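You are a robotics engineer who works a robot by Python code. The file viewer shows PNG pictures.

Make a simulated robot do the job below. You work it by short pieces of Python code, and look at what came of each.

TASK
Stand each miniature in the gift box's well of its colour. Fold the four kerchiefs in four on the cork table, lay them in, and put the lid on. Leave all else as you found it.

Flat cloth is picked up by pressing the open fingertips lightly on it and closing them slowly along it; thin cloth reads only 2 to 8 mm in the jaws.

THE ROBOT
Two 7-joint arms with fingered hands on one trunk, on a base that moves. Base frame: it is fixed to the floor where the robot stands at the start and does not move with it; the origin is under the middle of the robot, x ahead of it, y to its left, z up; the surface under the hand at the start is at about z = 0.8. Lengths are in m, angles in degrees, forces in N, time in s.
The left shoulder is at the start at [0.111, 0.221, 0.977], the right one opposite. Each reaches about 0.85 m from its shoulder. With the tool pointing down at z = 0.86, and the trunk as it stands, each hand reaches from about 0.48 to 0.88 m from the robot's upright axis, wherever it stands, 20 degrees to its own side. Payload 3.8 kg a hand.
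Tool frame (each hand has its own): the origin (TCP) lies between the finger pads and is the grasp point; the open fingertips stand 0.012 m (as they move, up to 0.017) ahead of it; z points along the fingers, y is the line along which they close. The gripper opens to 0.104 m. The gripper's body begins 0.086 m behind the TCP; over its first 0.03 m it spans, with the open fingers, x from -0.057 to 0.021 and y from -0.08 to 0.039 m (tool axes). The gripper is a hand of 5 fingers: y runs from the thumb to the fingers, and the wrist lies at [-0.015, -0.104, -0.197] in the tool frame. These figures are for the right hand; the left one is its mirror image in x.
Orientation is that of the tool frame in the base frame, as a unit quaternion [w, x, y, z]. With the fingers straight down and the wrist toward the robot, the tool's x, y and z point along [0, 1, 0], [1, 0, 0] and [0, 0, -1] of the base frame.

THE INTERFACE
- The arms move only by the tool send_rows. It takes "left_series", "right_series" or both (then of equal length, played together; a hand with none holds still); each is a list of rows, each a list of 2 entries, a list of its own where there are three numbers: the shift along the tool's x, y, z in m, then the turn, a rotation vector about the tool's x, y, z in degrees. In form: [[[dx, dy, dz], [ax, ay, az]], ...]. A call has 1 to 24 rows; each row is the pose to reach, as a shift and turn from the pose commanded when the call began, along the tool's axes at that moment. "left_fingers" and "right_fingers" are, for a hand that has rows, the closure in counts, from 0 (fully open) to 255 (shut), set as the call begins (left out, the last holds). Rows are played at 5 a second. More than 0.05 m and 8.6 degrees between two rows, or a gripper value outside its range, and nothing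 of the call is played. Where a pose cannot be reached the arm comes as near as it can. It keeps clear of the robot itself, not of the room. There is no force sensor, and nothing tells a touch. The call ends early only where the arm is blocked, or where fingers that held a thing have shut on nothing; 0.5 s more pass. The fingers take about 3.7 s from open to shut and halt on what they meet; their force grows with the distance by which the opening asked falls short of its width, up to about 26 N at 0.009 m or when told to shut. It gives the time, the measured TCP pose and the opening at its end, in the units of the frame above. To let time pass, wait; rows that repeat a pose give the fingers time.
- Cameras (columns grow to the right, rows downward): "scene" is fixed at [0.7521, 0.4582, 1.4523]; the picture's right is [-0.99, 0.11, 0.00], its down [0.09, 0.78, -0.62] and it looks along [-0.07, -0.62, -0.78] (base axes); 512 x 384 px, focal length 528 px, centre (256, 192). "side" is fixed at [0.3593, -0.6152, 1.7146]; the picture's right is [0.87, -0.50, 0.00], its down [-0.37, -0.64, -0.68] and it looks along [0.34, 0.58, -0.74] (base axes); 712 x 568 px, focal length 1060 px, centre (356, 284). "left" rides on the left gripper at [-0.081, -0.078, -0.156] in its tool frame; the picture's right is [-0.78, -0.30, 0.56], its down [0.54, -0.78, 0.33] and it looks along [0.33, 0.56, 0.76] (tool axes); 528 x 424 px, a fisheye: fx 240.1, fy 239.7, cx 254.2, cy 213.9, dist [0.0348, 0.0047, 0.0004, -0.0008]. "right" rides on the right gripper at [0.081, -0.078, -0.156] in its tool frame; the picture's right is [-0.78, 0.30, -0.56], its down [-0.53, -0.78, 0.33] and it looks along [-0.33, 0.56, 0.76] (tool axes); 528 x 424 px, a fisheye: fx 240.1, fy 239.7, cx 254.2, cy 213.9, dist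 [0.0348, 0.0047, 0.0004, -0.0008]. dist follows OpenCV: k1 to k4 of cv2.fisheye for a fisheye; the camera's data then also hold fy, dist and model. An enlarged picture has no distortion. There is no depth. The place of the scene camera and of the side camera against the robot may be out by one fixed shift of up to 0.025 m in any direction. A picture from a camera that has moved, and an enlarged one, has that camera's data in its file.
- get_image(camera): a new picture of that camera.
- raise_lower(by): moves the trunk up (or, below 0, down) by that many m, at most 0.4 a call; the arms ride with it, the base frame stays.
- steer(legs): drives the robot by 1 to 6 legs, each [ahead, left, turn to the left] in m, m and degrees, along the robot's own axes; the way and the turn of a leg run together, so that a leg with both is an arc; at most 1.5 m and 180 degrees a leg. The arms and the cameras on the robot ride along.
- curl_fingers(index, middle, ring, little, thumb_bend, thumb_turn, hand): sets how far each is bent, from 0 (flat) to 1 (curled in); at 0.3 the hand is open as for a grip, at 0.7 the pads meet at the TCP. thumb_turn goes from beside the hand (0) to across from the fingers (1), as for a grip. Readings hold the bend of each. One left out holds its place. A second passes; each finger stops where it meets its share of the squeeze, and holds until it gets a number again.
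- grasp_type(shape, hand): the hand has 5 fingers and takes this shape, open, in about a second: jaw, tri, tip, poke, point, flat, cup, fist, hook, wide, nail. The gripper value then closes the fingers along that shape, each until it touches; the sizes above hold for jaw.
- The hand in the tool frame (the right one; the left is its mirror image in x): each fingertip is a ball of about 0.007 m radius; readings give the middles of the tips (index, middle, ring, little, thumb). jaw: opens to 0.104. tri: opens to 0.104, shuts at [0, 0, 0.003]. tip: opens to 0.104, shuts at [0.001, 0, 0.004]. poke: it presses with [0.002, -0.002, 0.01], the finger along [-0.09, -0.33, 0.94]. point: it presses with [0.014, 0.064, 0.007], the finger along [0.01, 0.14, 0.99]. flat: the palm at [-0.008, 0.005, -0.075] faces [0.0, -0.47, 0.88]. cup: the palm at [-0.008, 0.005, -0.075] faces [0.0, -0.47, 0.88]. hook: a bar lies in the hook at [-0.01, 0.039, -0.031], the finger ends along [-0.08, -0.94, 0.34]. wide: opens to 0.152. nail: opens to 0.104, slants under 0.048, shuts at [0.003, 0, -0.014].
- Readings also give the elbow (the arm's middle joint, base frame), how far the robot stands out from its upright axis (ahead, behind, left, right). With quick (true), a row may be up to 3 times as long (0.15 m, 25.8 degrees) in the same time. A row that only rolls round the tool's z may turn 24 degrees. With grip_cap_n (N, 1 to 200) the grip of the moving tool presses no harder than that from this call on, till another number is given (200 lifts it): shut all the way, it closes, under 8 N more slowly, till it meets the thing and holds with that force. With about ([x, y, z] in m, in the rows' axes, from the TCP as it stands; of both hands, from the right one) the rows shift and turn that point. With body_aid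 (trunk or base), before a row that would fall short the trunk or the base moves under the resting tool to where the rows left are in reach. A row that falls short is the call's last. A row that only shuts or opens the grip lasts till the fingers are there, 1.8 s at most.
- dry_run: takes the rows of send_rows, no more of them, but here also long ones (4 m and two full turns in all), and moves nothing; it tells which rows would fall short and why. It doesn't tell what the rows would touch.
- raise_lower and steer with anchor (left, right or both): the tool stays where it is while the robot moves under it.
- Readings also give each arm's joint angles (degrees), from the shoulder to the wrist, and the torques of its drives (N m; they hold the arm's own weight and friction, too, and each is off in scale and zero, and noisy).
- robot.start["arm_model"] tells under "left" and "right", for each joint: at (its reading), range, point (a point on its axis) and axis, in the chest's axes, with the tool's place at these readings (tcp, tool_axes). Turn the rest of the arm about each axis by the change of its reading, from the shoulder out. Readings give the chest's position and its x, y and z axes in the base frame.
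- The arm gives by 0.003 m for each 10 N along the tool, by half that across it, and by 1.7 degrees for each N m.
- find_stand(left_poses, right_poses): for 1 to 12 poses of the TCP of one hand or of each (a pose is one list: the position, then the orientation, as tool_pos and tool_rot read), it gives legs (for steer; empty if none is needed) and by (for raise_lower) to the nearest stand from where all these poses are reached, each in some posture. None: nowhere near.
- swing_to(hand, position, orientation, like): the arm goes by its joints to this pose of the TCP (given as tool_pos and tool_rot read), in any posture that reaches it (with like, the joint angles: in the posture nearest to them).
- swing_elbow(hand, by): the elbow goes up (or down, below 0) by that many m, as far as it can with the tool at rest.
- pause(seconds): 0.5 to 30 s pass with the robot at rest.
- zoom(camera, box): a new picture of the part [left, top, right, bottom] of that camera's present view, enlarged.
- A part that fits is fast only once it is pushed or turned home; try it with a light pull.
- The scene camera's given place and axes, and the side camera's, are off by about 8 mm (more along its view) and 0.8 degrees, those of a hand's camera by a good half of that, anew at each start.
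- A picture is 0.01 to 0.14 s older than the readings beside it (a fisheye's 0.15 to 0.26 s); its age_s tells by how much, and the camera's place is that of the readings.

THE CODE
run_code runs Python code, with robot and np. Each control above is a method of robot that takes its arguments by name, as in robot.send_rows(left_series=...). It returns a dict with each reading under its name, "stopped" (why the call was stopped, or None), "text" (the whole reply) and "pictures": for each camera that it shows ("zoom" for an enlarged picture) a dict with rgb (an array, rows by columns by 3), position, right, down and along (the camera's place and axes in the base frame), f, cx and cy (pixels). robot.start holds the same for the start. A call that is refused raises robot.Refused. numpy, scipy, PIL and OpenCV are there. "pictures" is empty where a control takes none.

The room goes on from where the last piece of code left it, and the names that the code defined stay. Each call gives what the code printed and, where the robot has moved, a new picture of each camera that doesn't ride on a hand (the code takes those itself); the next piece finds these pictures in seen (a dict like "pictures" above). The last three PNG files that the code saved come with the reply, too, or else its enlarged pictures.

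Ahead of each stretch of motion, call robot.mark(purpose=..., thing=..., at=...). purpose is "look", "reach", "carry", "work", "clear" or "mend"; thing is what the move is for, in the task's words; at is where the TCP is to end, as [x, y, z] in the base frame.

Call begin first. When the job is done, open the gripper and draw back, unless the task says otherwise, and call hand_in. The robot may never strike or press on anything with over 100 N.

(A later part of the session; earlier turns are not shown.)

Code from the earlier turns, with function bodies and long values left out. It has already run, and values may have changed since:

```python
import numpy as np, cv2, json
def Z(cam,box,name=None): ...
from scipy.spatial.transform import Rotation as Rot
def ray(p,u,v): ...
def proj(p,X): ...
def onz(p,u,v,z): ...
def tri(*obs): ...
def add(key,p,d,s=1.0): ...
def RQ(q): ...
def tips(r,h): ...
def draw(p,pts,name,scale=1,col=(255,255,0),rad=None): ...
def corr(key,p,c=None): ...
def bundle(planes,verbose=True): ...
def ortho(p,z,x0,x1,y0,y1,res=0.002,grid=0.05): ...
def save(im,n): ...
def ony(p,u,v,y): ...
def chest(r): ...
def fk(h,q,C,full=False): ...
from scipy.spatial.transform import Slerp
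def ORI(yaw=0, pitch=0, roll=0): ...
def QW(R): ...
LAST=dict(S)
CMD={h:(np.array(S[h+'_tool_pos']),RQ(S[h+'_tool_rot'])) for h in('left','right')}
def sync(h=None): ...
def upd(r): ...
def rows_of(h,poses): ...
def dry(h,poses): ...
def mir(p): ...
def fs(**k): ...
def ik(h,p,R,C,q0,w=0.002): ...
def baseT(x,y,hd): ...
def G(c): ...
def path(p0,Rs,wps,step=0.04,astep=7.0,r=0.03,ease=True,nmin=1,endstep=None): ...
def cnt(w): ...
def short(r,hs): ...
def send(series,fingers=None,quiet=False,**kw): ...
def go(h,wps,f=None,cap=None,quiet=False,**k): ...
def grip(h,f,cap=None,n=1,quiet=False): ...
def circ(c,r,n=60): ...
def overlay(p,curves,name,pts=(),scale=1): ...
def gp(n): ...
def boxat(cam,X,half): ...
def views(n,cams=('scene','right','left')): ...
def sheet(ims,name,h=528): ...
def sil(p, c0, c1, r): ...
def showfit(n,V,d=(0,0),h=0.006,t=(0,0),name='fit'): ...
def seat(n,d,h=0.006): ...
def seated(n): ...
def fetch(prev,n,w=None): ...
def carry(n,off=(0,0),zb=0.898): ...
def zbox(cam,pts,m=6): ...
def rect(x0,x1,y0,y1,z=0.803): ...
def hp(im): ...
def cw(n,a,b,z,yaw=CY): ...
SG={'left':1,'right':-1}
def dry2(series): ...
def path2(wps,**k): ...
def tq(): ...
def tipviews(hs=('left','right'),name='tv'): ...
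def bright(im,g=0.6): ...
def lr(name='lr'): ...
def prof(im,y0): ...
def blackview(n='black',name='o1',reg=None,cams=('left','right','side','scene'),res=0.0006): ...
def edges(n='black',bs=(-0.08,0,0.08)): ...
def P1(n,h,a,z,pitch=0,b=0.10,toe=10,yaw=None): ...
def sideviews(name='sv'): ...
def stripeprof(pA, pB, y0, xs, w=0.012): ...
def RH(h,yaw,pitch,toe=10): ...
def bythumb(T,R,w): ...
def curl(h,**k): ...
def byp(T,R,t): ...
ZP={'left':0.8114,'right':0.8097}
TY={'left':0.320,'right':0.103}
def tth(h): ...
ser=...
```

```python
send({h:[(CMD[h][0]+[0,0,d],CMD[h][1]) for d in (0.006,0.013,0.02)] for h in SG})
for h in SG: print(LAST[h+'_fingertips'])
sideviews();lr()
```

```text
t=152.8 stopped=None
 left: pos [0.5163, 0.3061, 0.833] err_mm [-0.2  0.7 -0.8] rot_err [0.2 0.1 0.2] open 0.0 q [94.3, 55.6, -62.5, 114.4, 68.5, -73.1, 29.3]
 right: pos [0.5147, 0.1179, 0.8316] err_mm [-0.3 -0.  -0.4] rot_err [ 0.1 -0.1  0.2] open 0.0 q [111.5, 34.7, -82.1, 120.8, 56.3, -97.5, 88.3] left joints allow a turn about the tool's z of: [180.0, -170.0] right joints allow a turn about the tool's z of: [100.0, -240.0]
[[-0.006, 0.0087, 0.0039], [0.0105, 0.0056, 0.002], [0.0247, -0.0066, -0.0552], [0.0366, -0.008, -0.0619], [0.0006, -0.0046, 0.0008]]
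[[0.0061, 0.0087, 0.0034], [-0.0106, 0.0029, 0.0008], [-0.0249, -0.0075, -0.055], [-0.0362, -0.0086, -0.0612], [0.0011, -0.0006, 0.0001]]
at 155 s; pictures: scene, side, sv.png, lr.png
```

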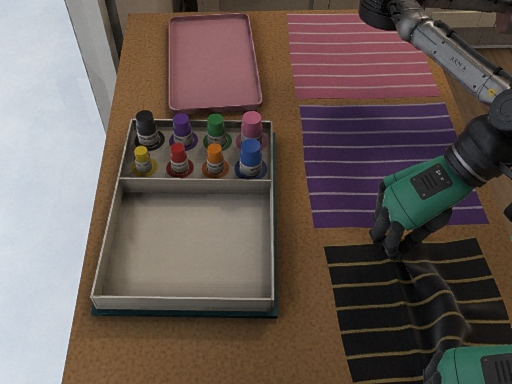

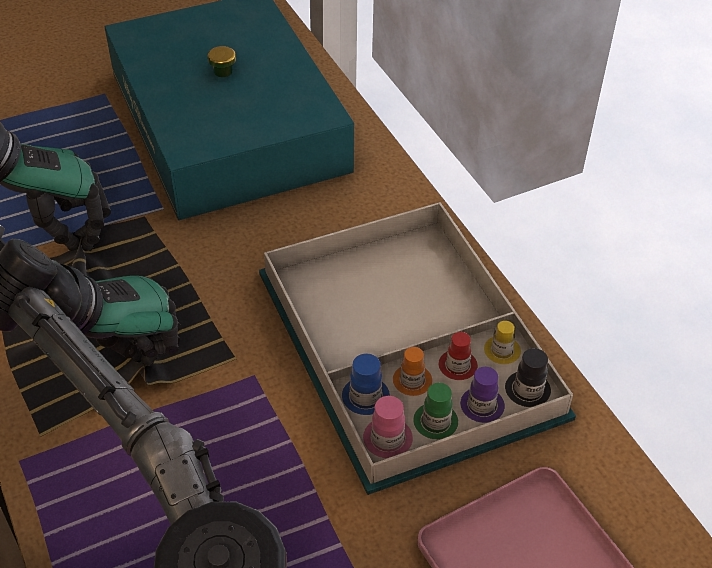

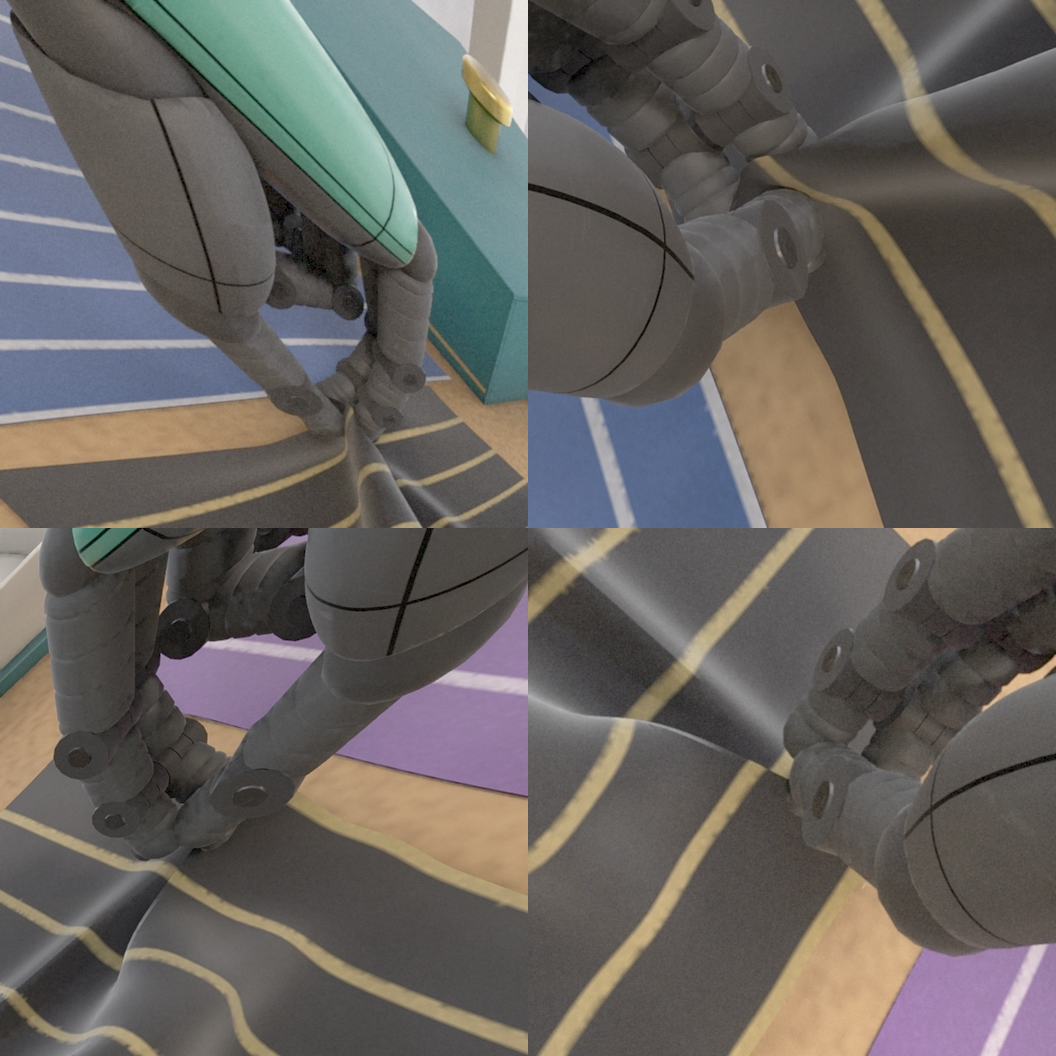

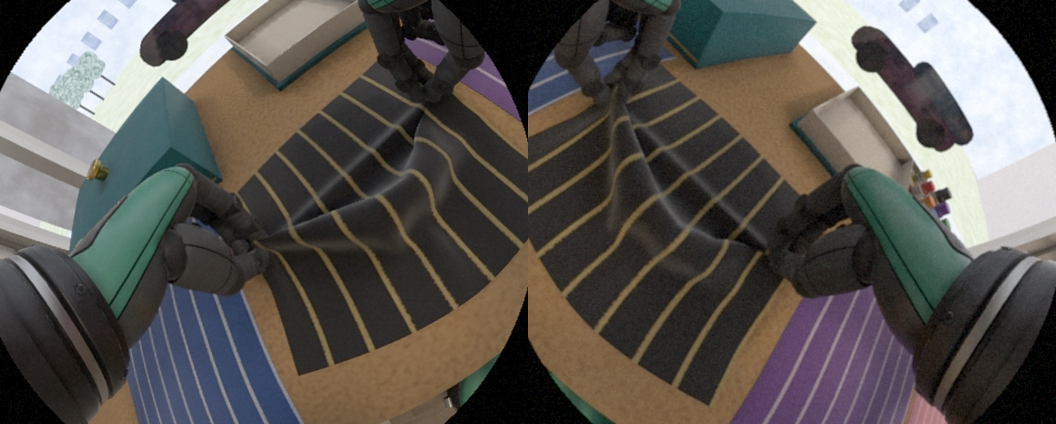

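```python
pts=rect(0.45,0.57,0.08,0.17,0.808)
a=zbox('scene',pts,2);b=zbox('side',pts,2)
grid=[np.array([[x,0.08,0.806],[x,0.17,0.806]]) for x in (0.48,0.50,0.52,0.54)]
sheet([bright(overlay(a,grid,None),0.5),bright(overlay(b,grid,None),0.5)],'s1')
blackview()
```

```text
at 161 s; pictures: s1.png, o1.png
```

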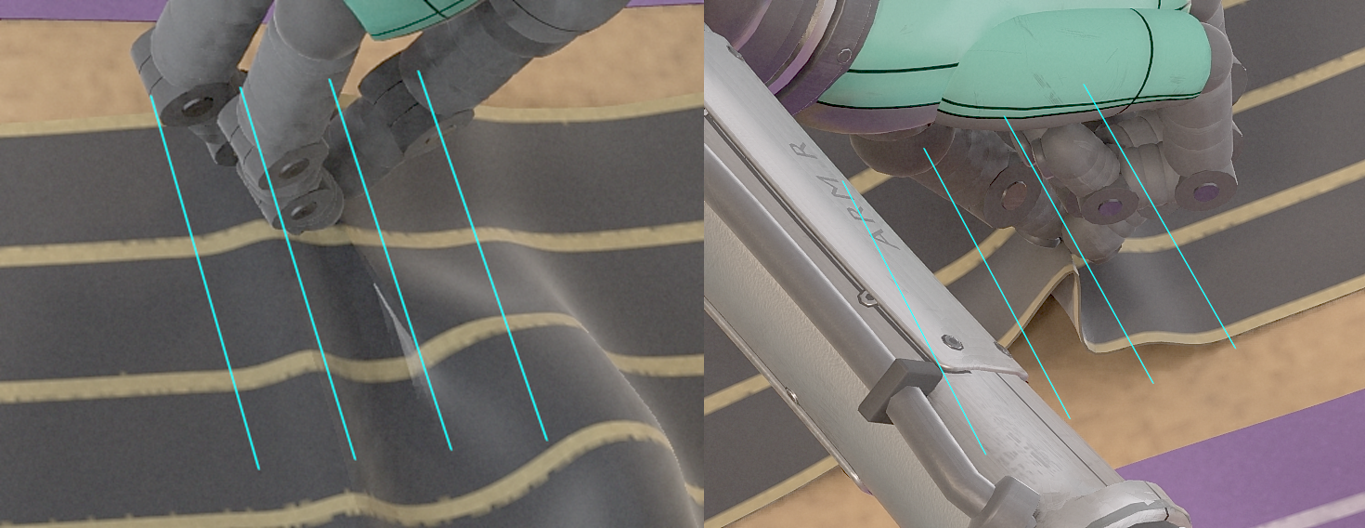

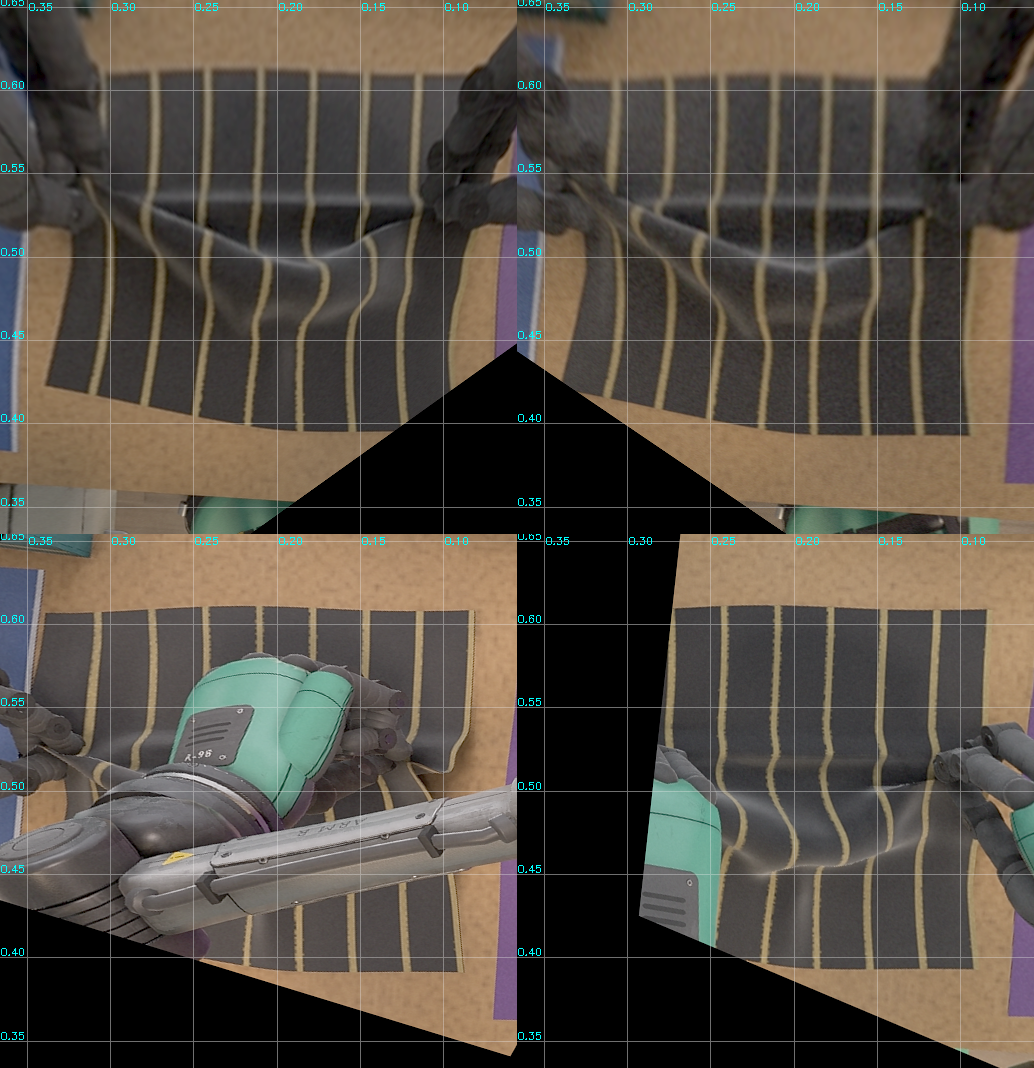

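```python
c=np.array(LAST['right_tool_pos'])+[0,-0.012,-0.012]
pts=[c+[0.022,0.02,0.012],c-[0.022,0.02,0.012]]
ims=[bright(overlay(zbox(cam,pts,3),[],None,pts=tips(LAST,'right')[[0,1,4]]),0.5) for cam in ('side','scene','left')]
sheet(ims[:2],'s1');save(ims[2],'s2')
```

```text
at 164 s; pictures: s1.png, s2.png
```

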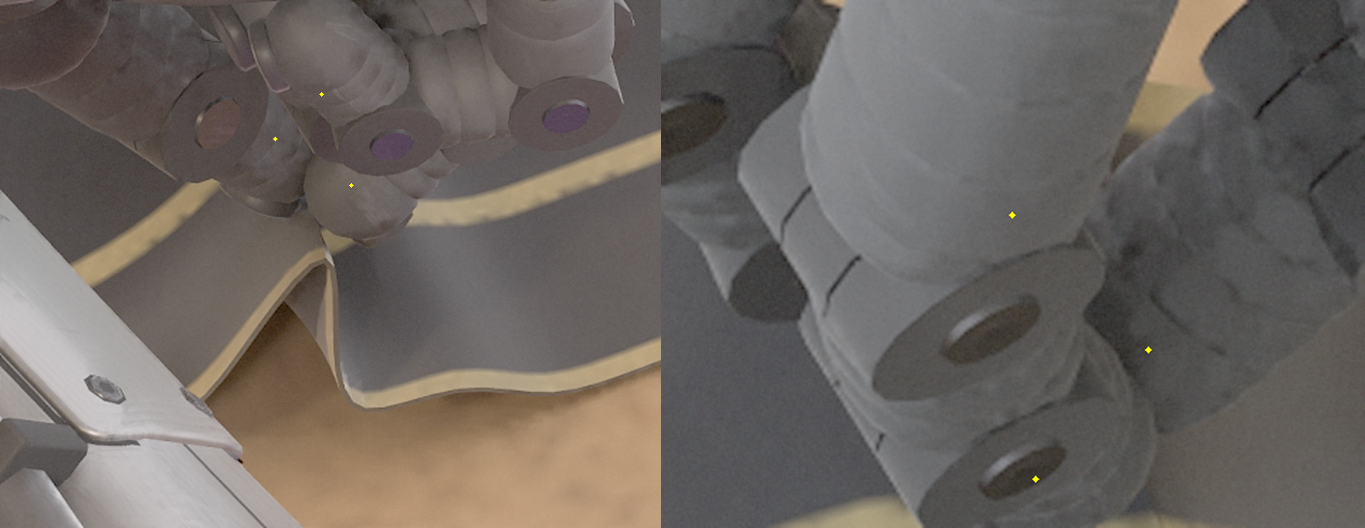

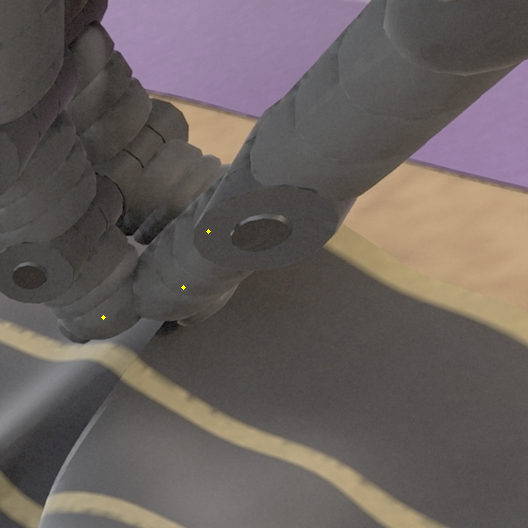

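```python
ps=zbox('side',pts,3);k=568/528
print(ony(ps,327*k,258*k,0.090),ony(ps,352*k,400*k,0.090),ony(ps,190*k,400*k,0.092))
Rr=RH('right',0,0.5,toe=6)
robot.mark(purpose='mend',thing='black kerchief',at=[0.503,0.104,0.8135])
tgt=np.array([0.502,0.104,0.8135])
pp=[(CMD['right'][0]+(tgt+[0,0,0.021]-CMD['right'][0])*t,Slerp([0,1],Rot.concatenate([CMD['right'][1],Rr]))(t)) for t in (0.25,0.5,0.75,1)]
pp+=[(tgt+[0,0,d],Rr) for d in (0.017,0.011,0.005,0.001,0)]
send({'right':pp},{'right':cnt(0.034)},grip_cap_n=20)
print(tips(LAST,'right')[[0,1,4]])
c=tgt+[0,-0.004,-0.003];pts=[c+[0.03,0.02,0.012],c-[0.03,0.02,0.012]]
ims=[bright(zbox(cam,pts,3)['rgb'],0.5) for cam in ('side','left','right')]
sheet(ims,'s1',h=440)
```

```text
[0.5105 0.09   0.8417] [0.5097 0.09   0.814 ] [0.4908 0.092  0.8238]
t=169.9 stopped=None
 right: pos [0.5017, 0.1042, 0.8142] err_mm [-0.3  0.2  0.7] rot_err [-0.1  0.  -0. ] open 0.032 q [109.4, 35.5, -83.0, 124.0, 54.9, -100.6, 94.0] right joints allow a turn about the tool's z of: [90.0, -250.0]
[[0.5246 0.1144 0.8103]
 [0.5266 0.0974 0.8092]
 [0.4774 0.1019 0.8115]]
at 171 s; pictures: scene, side, s1.png
```

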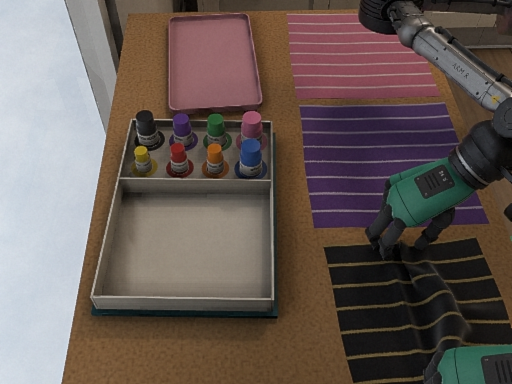

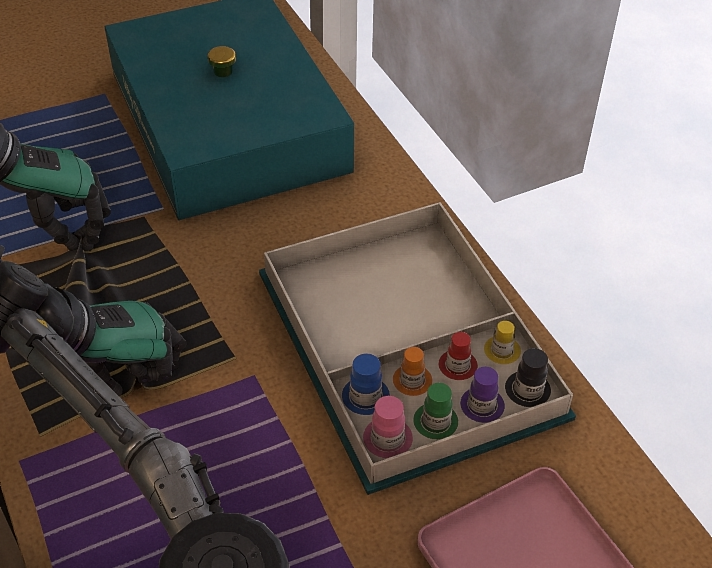

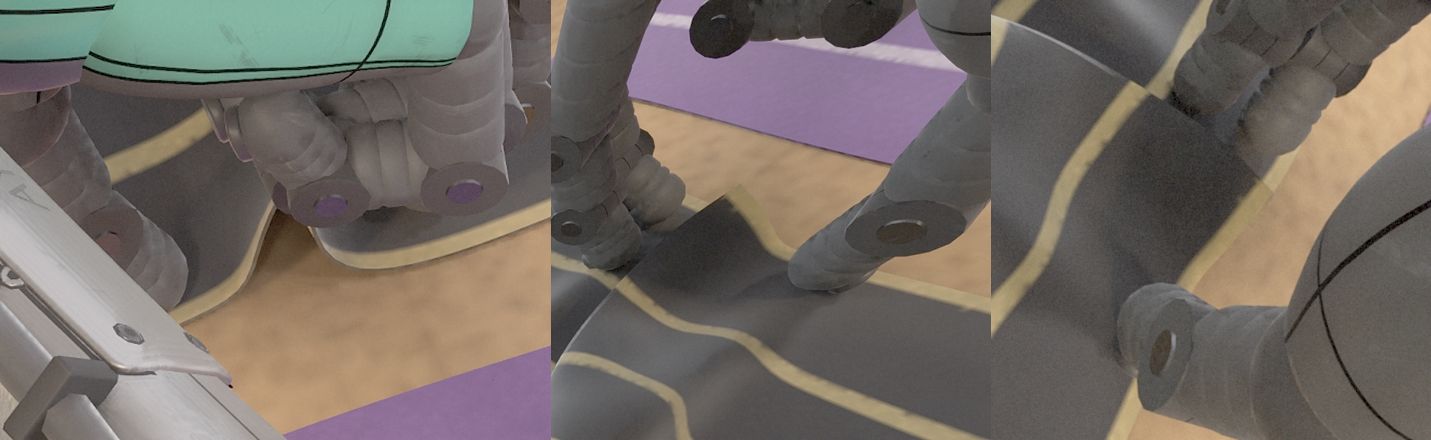

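```python
robot.mark(purpose='work',thing='black kerchief',at=[0.505,0.104,0.8142])
send({'right':[(tgt+[0.0015*i,0,0.0003*i],Rr) for i in (1,2)]+[(tgt+[0.003,0,0.0006],Rr)]*5},{'right':255},grip_cap_n=7)
print(LAST['right_fingertips'])
ims=[bright(zbox(cam,pts,3)['rgb'],0.5) for cam in ('side','left','right')]
sheet(ims,'s1',h=440)
```

```text
t=173.3 stopped=None
 right: pos [0.5041, 0.1038, 0.8146] err_mm [-0.9 -0.2  0.5] rot_err [-0.2 -0.1 -0. ] open 0.0 q [109.4, 35.7, -82.9, 123.7, 54.9, -100.4, 93.6] right joints allow a turn about the tool's z of: [90.0, -240.0]
[[0.009, 0.0018, 0.0041], [-0.0091, 0.0016, 0.0044], [-0.025, -0.0072, -0.0571], [-0.0361, -0.0087, -0.0638], [-0.0005, -0.0121, 0.0039]]
at 174 s; pictures: scene, side, s1.png
```

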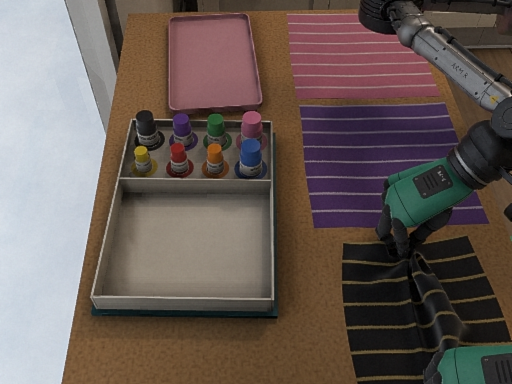

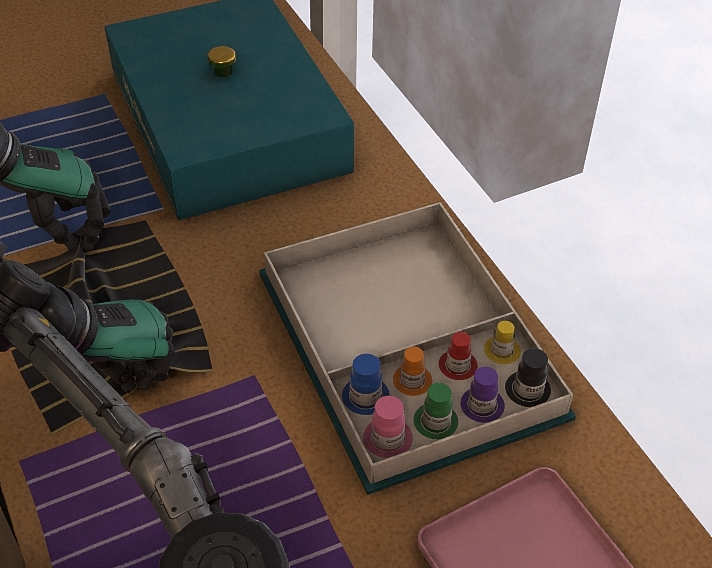

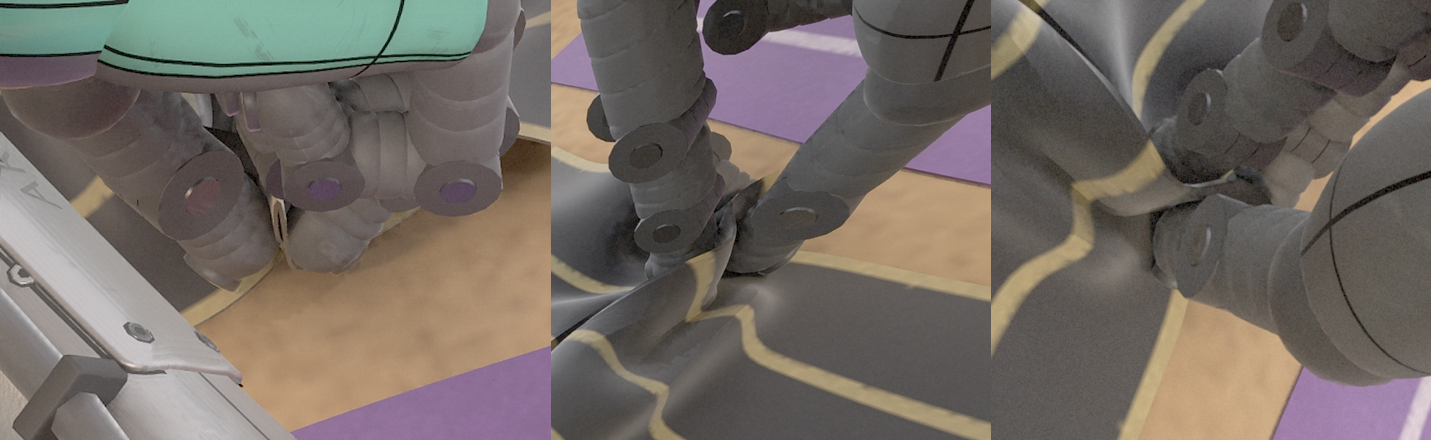

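```python
RL=CMD['left'][1];RR=CMD['right'][1]
robot.mark(purpose='work',thing='black kerchief',at=[0.58,0.10,0.935])
ser=path2({'left':[([0.52,0.308,0.86],RL),([0.575,0.309,0.935],RL)],'right':[([0.522,0.102,0.86],RR),([0.58,0.099,0.935],RR)]},step=0.02)
print(dry2(ser)[:200])
send(ser)
lr()
a=zbox('scene',[[0.5,0.07,0.80],[0.65,0.34,0.95],[0.5,0.34,0.8],[0.65,0.07,0.95]]);b=zbox('side',[[0.5,0.07,0.80],[0.65,0.34,0.95],[0.5,0.34,0.8],[0.65,0.07,0.95]])
sheet([bright(a['rgb']),bright(b['rgb'])],'s1')
```

```text
every row is in reach
left fingertips at the last pose, as now bent (base frame): [[0.582, 0.302, 0.93], [0.582, 0.319, 0.932], [0.571, 0.335, 0.989], [0.572, 0.347, 0.996], [0.57, 0.309, 0.933]]
righ
t=176.9 stopped=None
 left: pos [0.5747, 0.3092, 0.9338] err_mm [-0.3  0.2 -1.2] rot_err [0.2 0.3 0.2] open 0.0 q [107.2, 41.6, -60.2, 94.0, 74.0, -82.7, 21.5]
 right: pos [0.5797, 0.0987, 0.9346] err_mm [-0.3 -0.3 -0.4] rot_err [-0.2  0.1  0.2] open 0.0 q [119.2, 34.0, -74.0, 105.3, 64.6, -101.5, 75.2] left joints allow a turn about the tool's z of: [90.0, -140.0] right joints allow a turn about the tool's z of: [110.0, -150.0]
at 178 s; pictures: scene, side, lr.png, s1.png
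```

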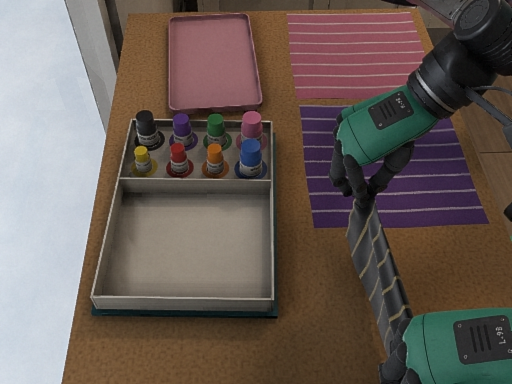

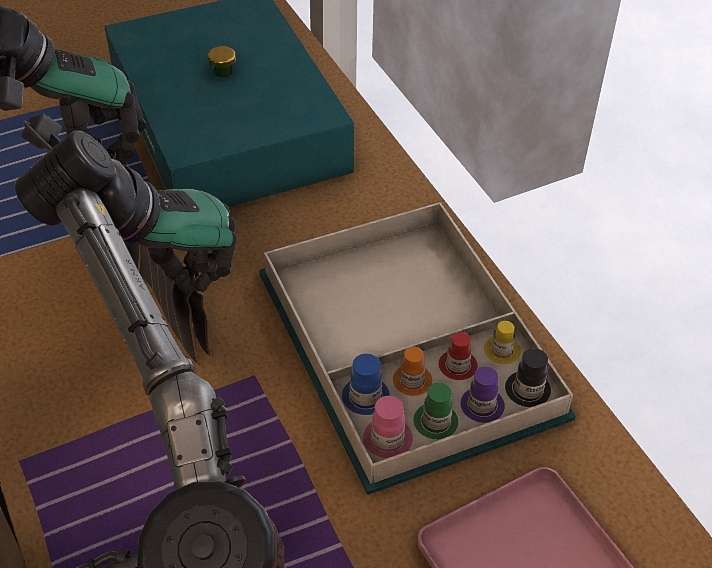

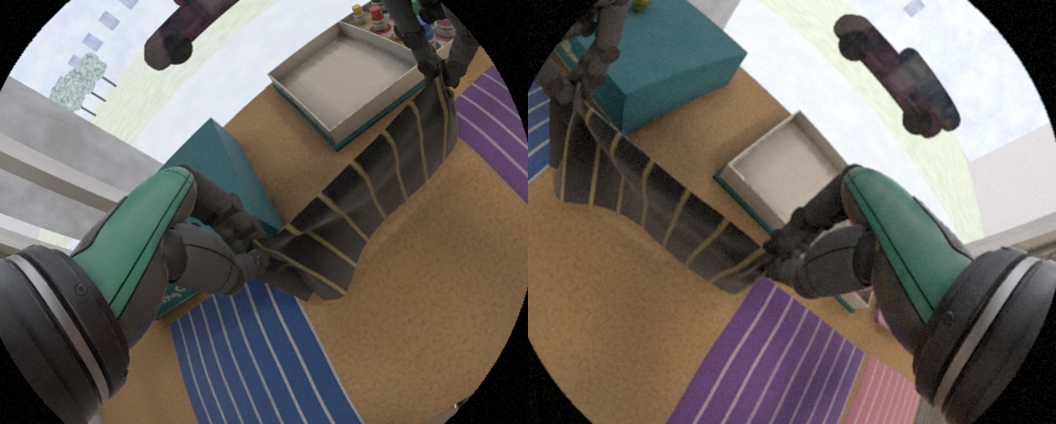

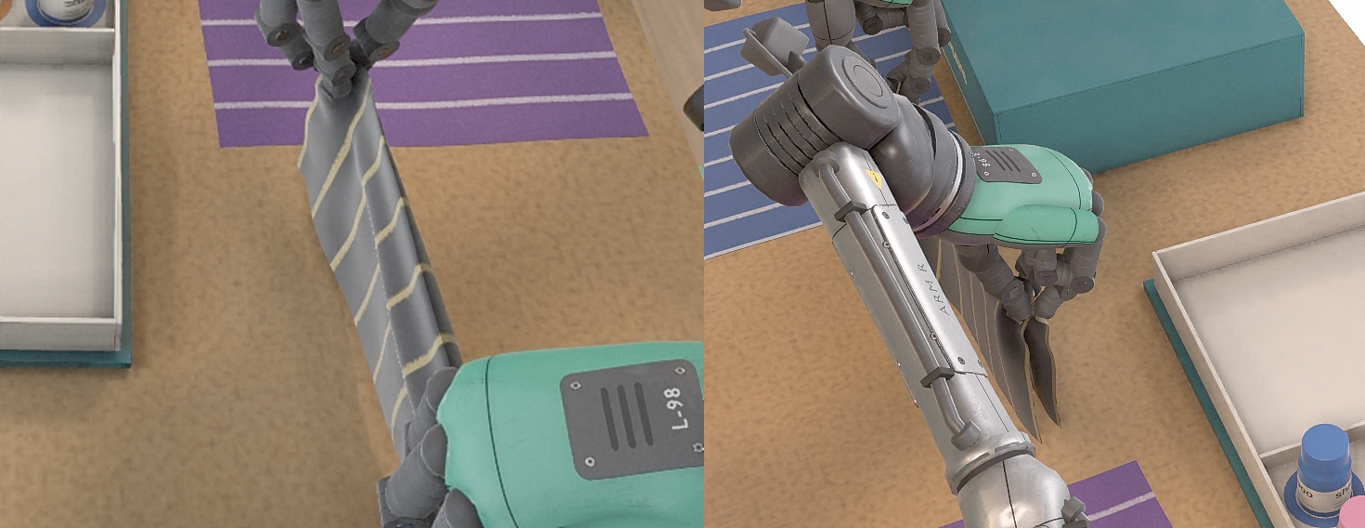

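```python
def pitchR(R,p,yaw=0): 
    ax=Rot.from_euler('z',yaw,degrees=True).apply([0,1,0]);return Rot.from_rotvec(-ax*np.radians(p))*R
robot.mark(purpose='work',thing='black kerchief',at=[0.445,0.098,0.822])
ser=path2({'left':[([0.548,0.311,0.915],pitchR(RL,2)),([0.462,0.311,0.836],pitchR(RL,13)),([0.440,0.311,0.822],pitchR(RL,14))],
           'right':[([0.553,0.097,0.915],pitchR(RR,2)),([0.467,0.097,0.836],pitchR(RR,13)),([0.445,0.097,0.822],pitchR(RR,14))]},step=0.016)
d=dry2(ser);print(len(ser['left']),d[:200])
if 'every row' in d:
    send(ser);lr();blackview()
```

```text
13 every row is in reach
left fingertips at the last pose, as now bent (base frame): [[0.449, 0.304, 0.82], [0.447, 0.321, 0.822], [0.423, 0.337, 0.874], [0.422, 0.349, 0.881], [0.436, 0.311, 0.82]]
righ
t=181.5 stopped=None
 left: pos [0.439, 0.3108, 0.8217] err_mm [-1.  -0.2 -0.3] rot_err [-0.2  0.3  0.1] open 0.0 q [84.1, 80.4, -60.9, 139.8, 56.9, -53.5, 40.0]
 right: pos [0.445, 0.0972, 0.8217] err_mm [ 0.   0.2 -0.3] rot_err [0.1 0.  0.1] open 0.0 q [126.8, 28.8, -99.7, 137.9, 53.5, -104.6, 116.4] left joints allow a turn about the tool's z of: [210.0, -120.0] right joints allow a turn about the tool's z of: [60.0, -280.0]
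at 182 s; pictures: scene, side, lr.png, o1.png
```

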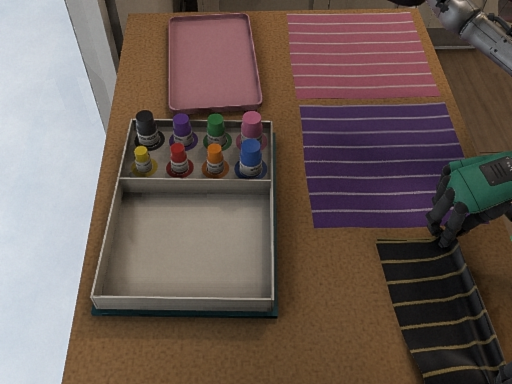

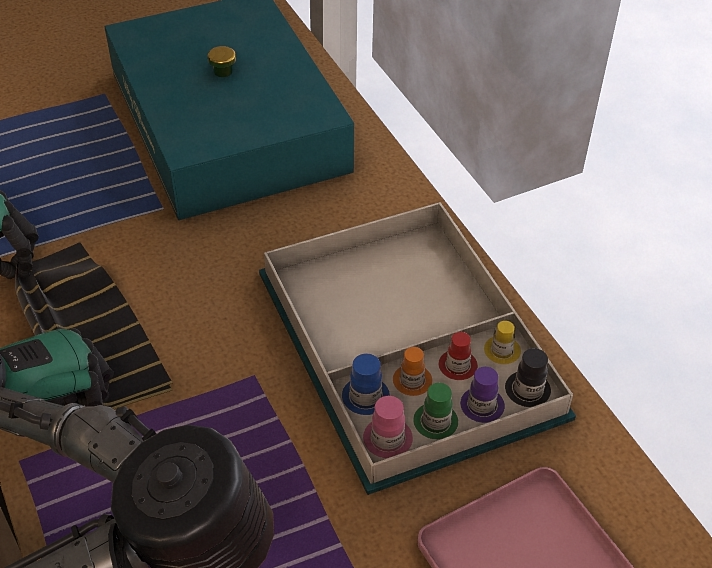

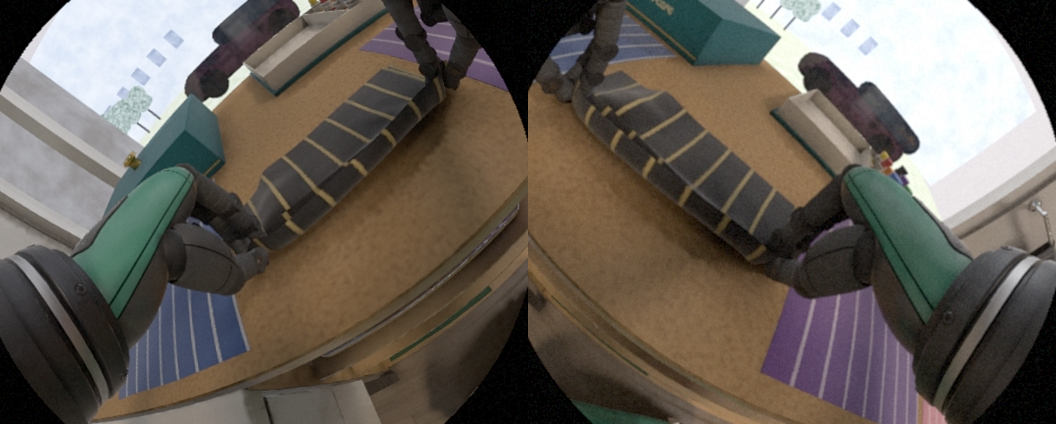

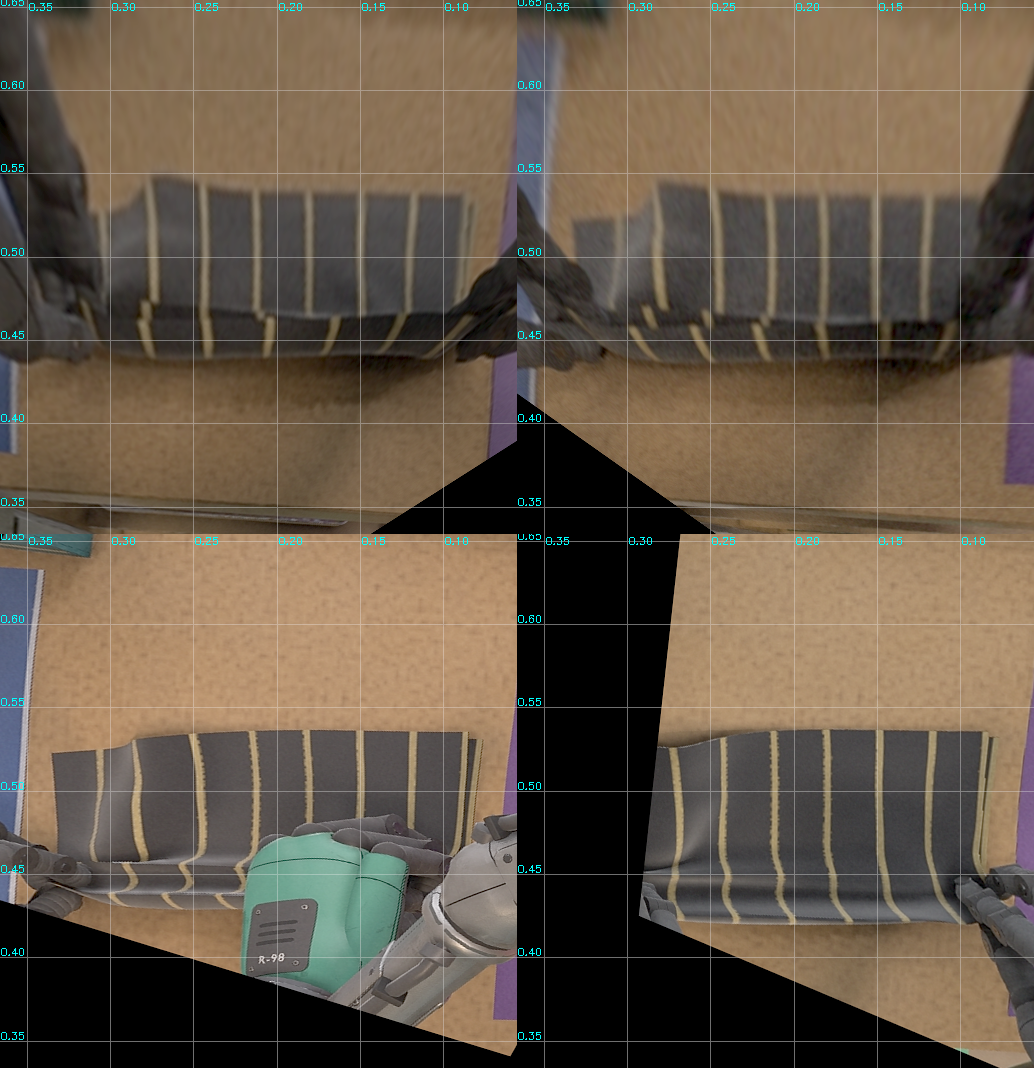

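```python
robot.mark(purpose='clear',thing='black kerchief',at=[0.45,0.09,0.87])
ser={}
for h in SG:
    p,R=CMD[h]
    ser[h]=[(p+[-0.0025*i,0,0.0003*i],R) for i in range(1,6)]+[(p+[-0.014,0,0.008],R),(p+[-0.014,0,0.02],pitchR(R,-3)),(p+[-0.008,0,0.036],pitchR(R,-7)),(p+[0,0,0.048],pitchR(R,-10))]
print(dry2(ser)[:100])
send(ser,{h:cnt(0.04) for h in SG},grip_cap_n=20)
lr();blackview()
```

```text
every row is in reach
left fingertips at the last pose, as now bent (base frame): [[0.448, 0.304, 0.
t=184.0 stopped=None
 left: pos [0.4393, 0.3113, 0.8697] err_mm [-0.7  0.3 -0.3] rot_err [-0.2  0.1  0.2] open 0.0413 q [92.6, 71.2, -55.4, 131.7, 74.3, -71.5, 33.1]
 right: pos [0.4444, 0.097, 0.8698] err_mm [-0.6  0.  -0.2] rot_err [-0.  -0.1  0.1] open 0.0402 q [135.1, 33.2, -94.1, 132.7, 72.2, -97.4, 108.1] left joints allow a turn about the tool's z of: [200.0, -160.0] right joints allow a turn about the tool's z of: [100.0, -260.0]
at 184 s; pictures: scene, side, lr.png, o1.png
```

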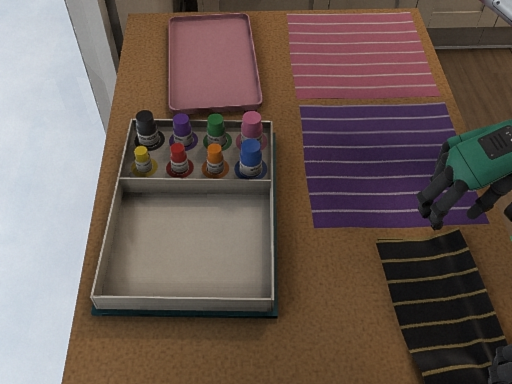

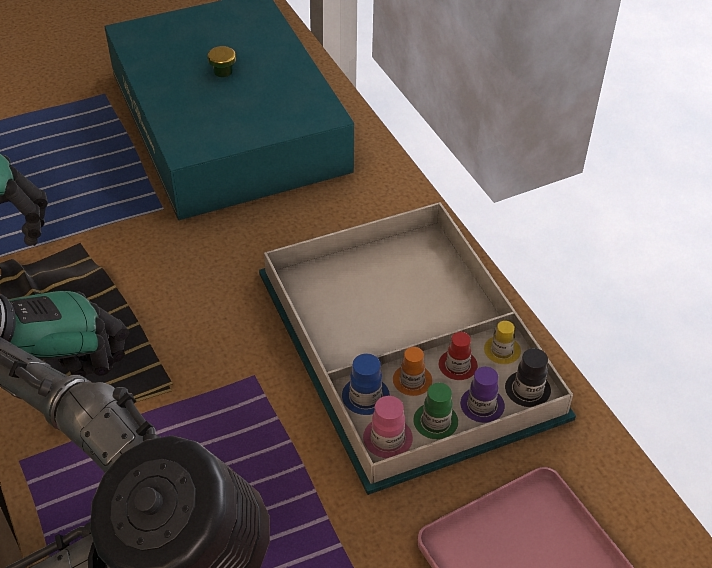

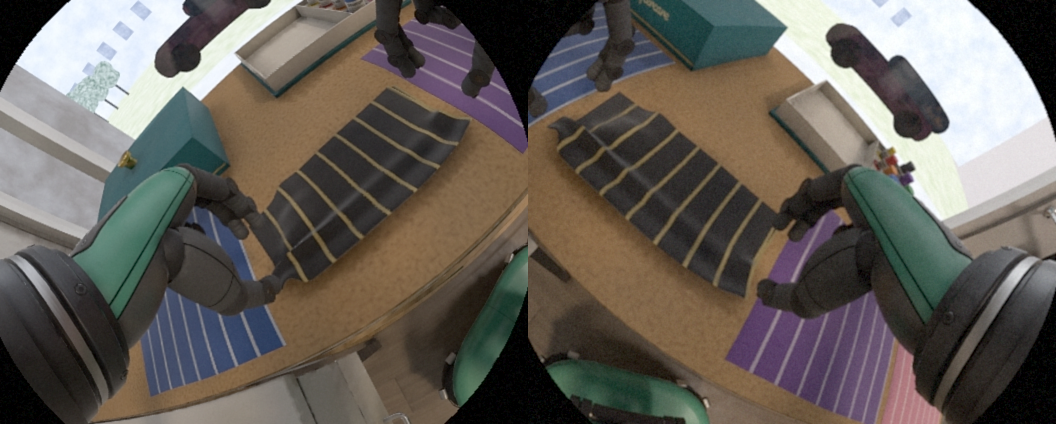

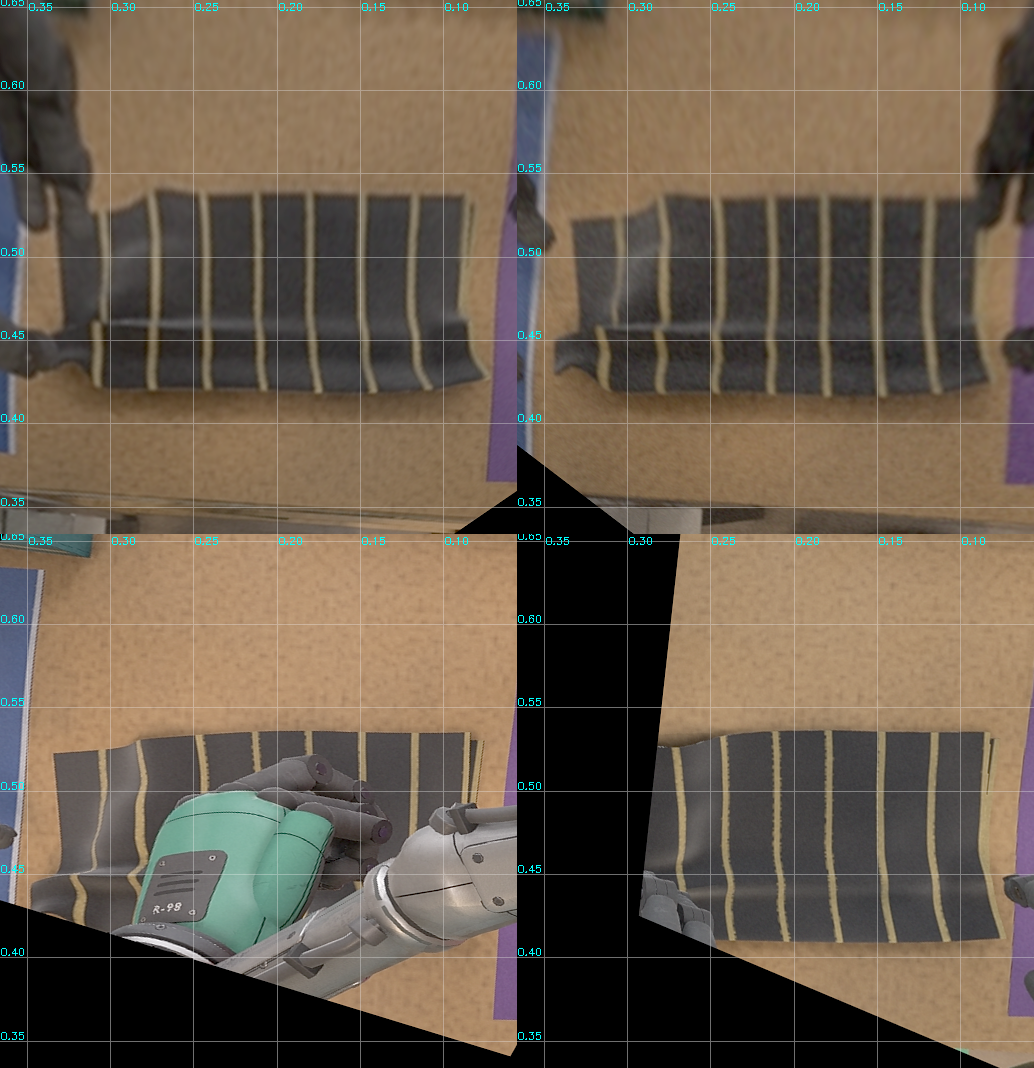

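```python
R90=ORI(90,0.5)
c2=np.array([0.477,0.2095])
robot.mark(purpose='reach',thing='black kerchief',at=[c2[0],c2[1],0.816])
sr=path(*CMD['right'],[([0.47,0.17,0.87],ORI(60)),([c2[0],c2[1],0.845],R90),([c2[0],c2[1],0.822],R90)],astep=8.0,step=0.03)
sl=path(*CMD['left'],[([0.46,0.42,0.92],ORI(-10))],step=0.025)
ser={'right':sr,'left':sl+[sl[-1]]*(len(sr)-len(sl))}
d=dry2(ser);print(len(sr),d[:200])
if 'every row' in d:
    send(ser,{'right':cnt(0.048)})
    e0=np.array(LAST['right_tool_pos'])-CMD['right'][0]
    send({'right':[(np.r_[c2,z],R90) for z in (0.818,0.815)]})
    print(tips(LAST,'right')[[0,1,4]],tq())
    def closeup(h,cams,name='s1',half=(0.04,0.04,0.015),dz=-0.004):
        c=np.array(LAST[h+'_tool_pos'])+[0,0,dz]
        pts=[c+np.array(half)*[a,b,e] for a in(1,-1) for b in(1,-1) for e in(1,-1)]
        ims=[]
        for cam in cams:
            try: ims.append(bright(zbox(cam,pts,1)['rgb'],0.55))
            except Exception as ex: print(cam,str(ex)[:60])
        ims=[cv2.resize(i,(int(i.shape[1]*480/i.shape[0]),480)) for i in ims]
        rows=[np.hstack(ims[i:i+2]) for i in range(0,len(ims),2)];Wm=max(r.shape[1] for r in rows)
        save(np.vstack([np.pad(r,((0,0),(0,Wm-r.shape[1]),(0,0))) for r in rows]),name)
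    closeup('right',('right','left','scene','side'))
```

```text
13 every row is in reach
left fingertips at the last pose, as now bent (base frame): [[0.484, 0.407, 0.916], [0.488, 0.424, 0.915], [0.457, 0.446, 0.975], [0.458, 0.458, 0.982], [0.432, 0.425, 0.917]]
ri
t=187.1 stopped=None
 right: pos [0.4762, 0.2091, 0.8209] err_mm [-0.8 -0.4 -1.1] rot_err [-0.2  0.   0. ] open 0.0468 q [115.8, 31.7, -89.6, 103.9, 95.3, -54.6, -0.6]
 left: pos [0.4595, 0.4203, 0.9189] err_mm [-0.5  0.3 -1.1] rot_err [-0.1  0.1  0.1] open 0.0413 q [98.7, 70.9, -53.1, 109.9, 88.2, -79.2, 10.9] left joints allow a turn about the tool's z of: [130.0, -170.0] right joints allow a turn about the tool's z of: [190.0, -150.0]
t=187.8 stopped=None
 right: pos [0.4766, 0.2098, 0.8144] err_mm [-0.4  0.3 -0.6] rot_err [-0.  0.  0.] open 0.0468 q [115.1, 31.6, -90.0, 104.1, 94.5, -54.0, -0.5] right joints allow a turn about the tool's z of: [180.0, -150.0]
[[0.4683 0.2412 0.8105]
 [0.4863 0.2408 0.8107]
 [0.4768 0.1774 0.8118]] {'left': [11.07, 1.99, 6.99, -0.38, -0.08, 0.65, -0.03], 'right': [14.31, -0.03, 9.37, -0.22, 0.08, 0.54, 0.05]}
at 188 s; pictures: scene, side, s1.png
```

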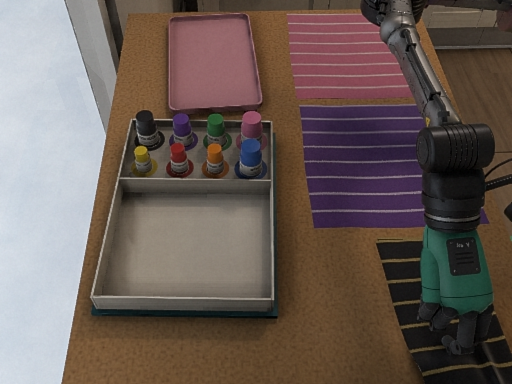

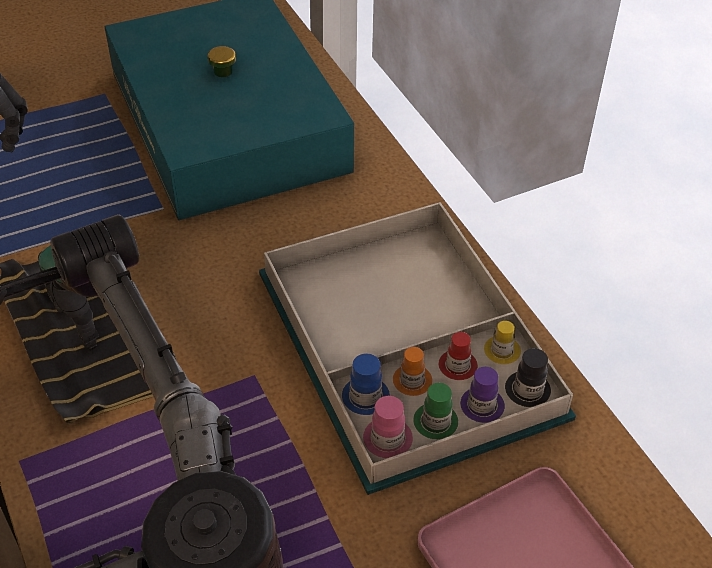

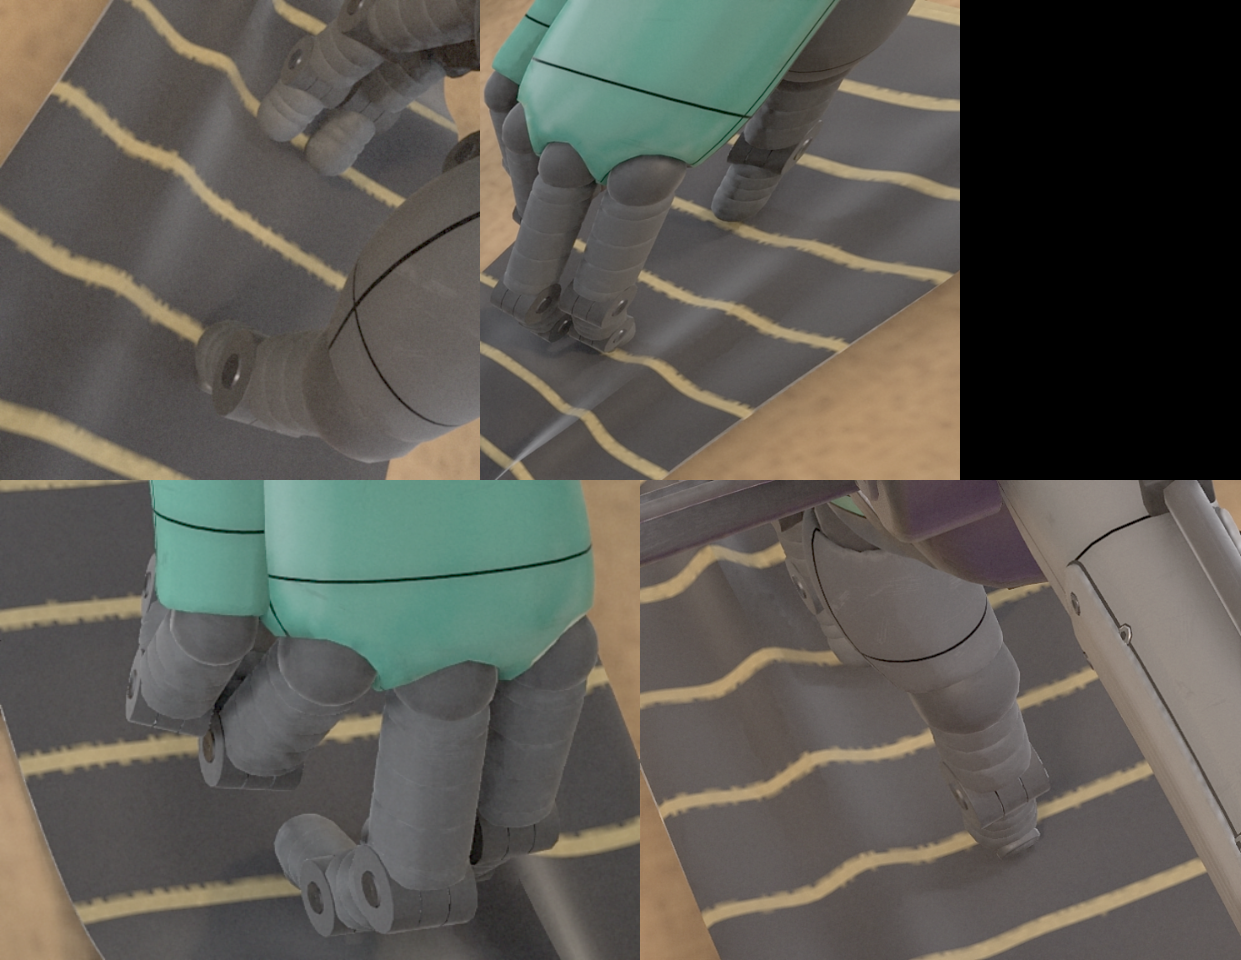

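```python
send({'right':[(np.r_[c2,0.8135],R90)]});print(tq()['right'],tips(LAST,'right')[[0,1,4]])
```

```text
t=188.3 stopped=None
 right: pos [0.4765, 0.2092, 0.8142] err_mm [-0.5 -0.3  0.7] rot_err [-0.2 -0.1 -0. ] open 0.0468 q [115.1, 31.8, -90.0, 104.2, 94.5, -54.0, -0.5] right joints allow a turn about the tool's z of: [180.0, -150.0]
[12.85, 0.39, 8.41, -0.33, -0.13, 0.52, -0.03] [[0.4682 0.2406 0.8102]
 [0.4862 0.2402 0.8105]
 [0.4767 0.1768 0.8117]]
at 188 s; pictures: scene, side
```

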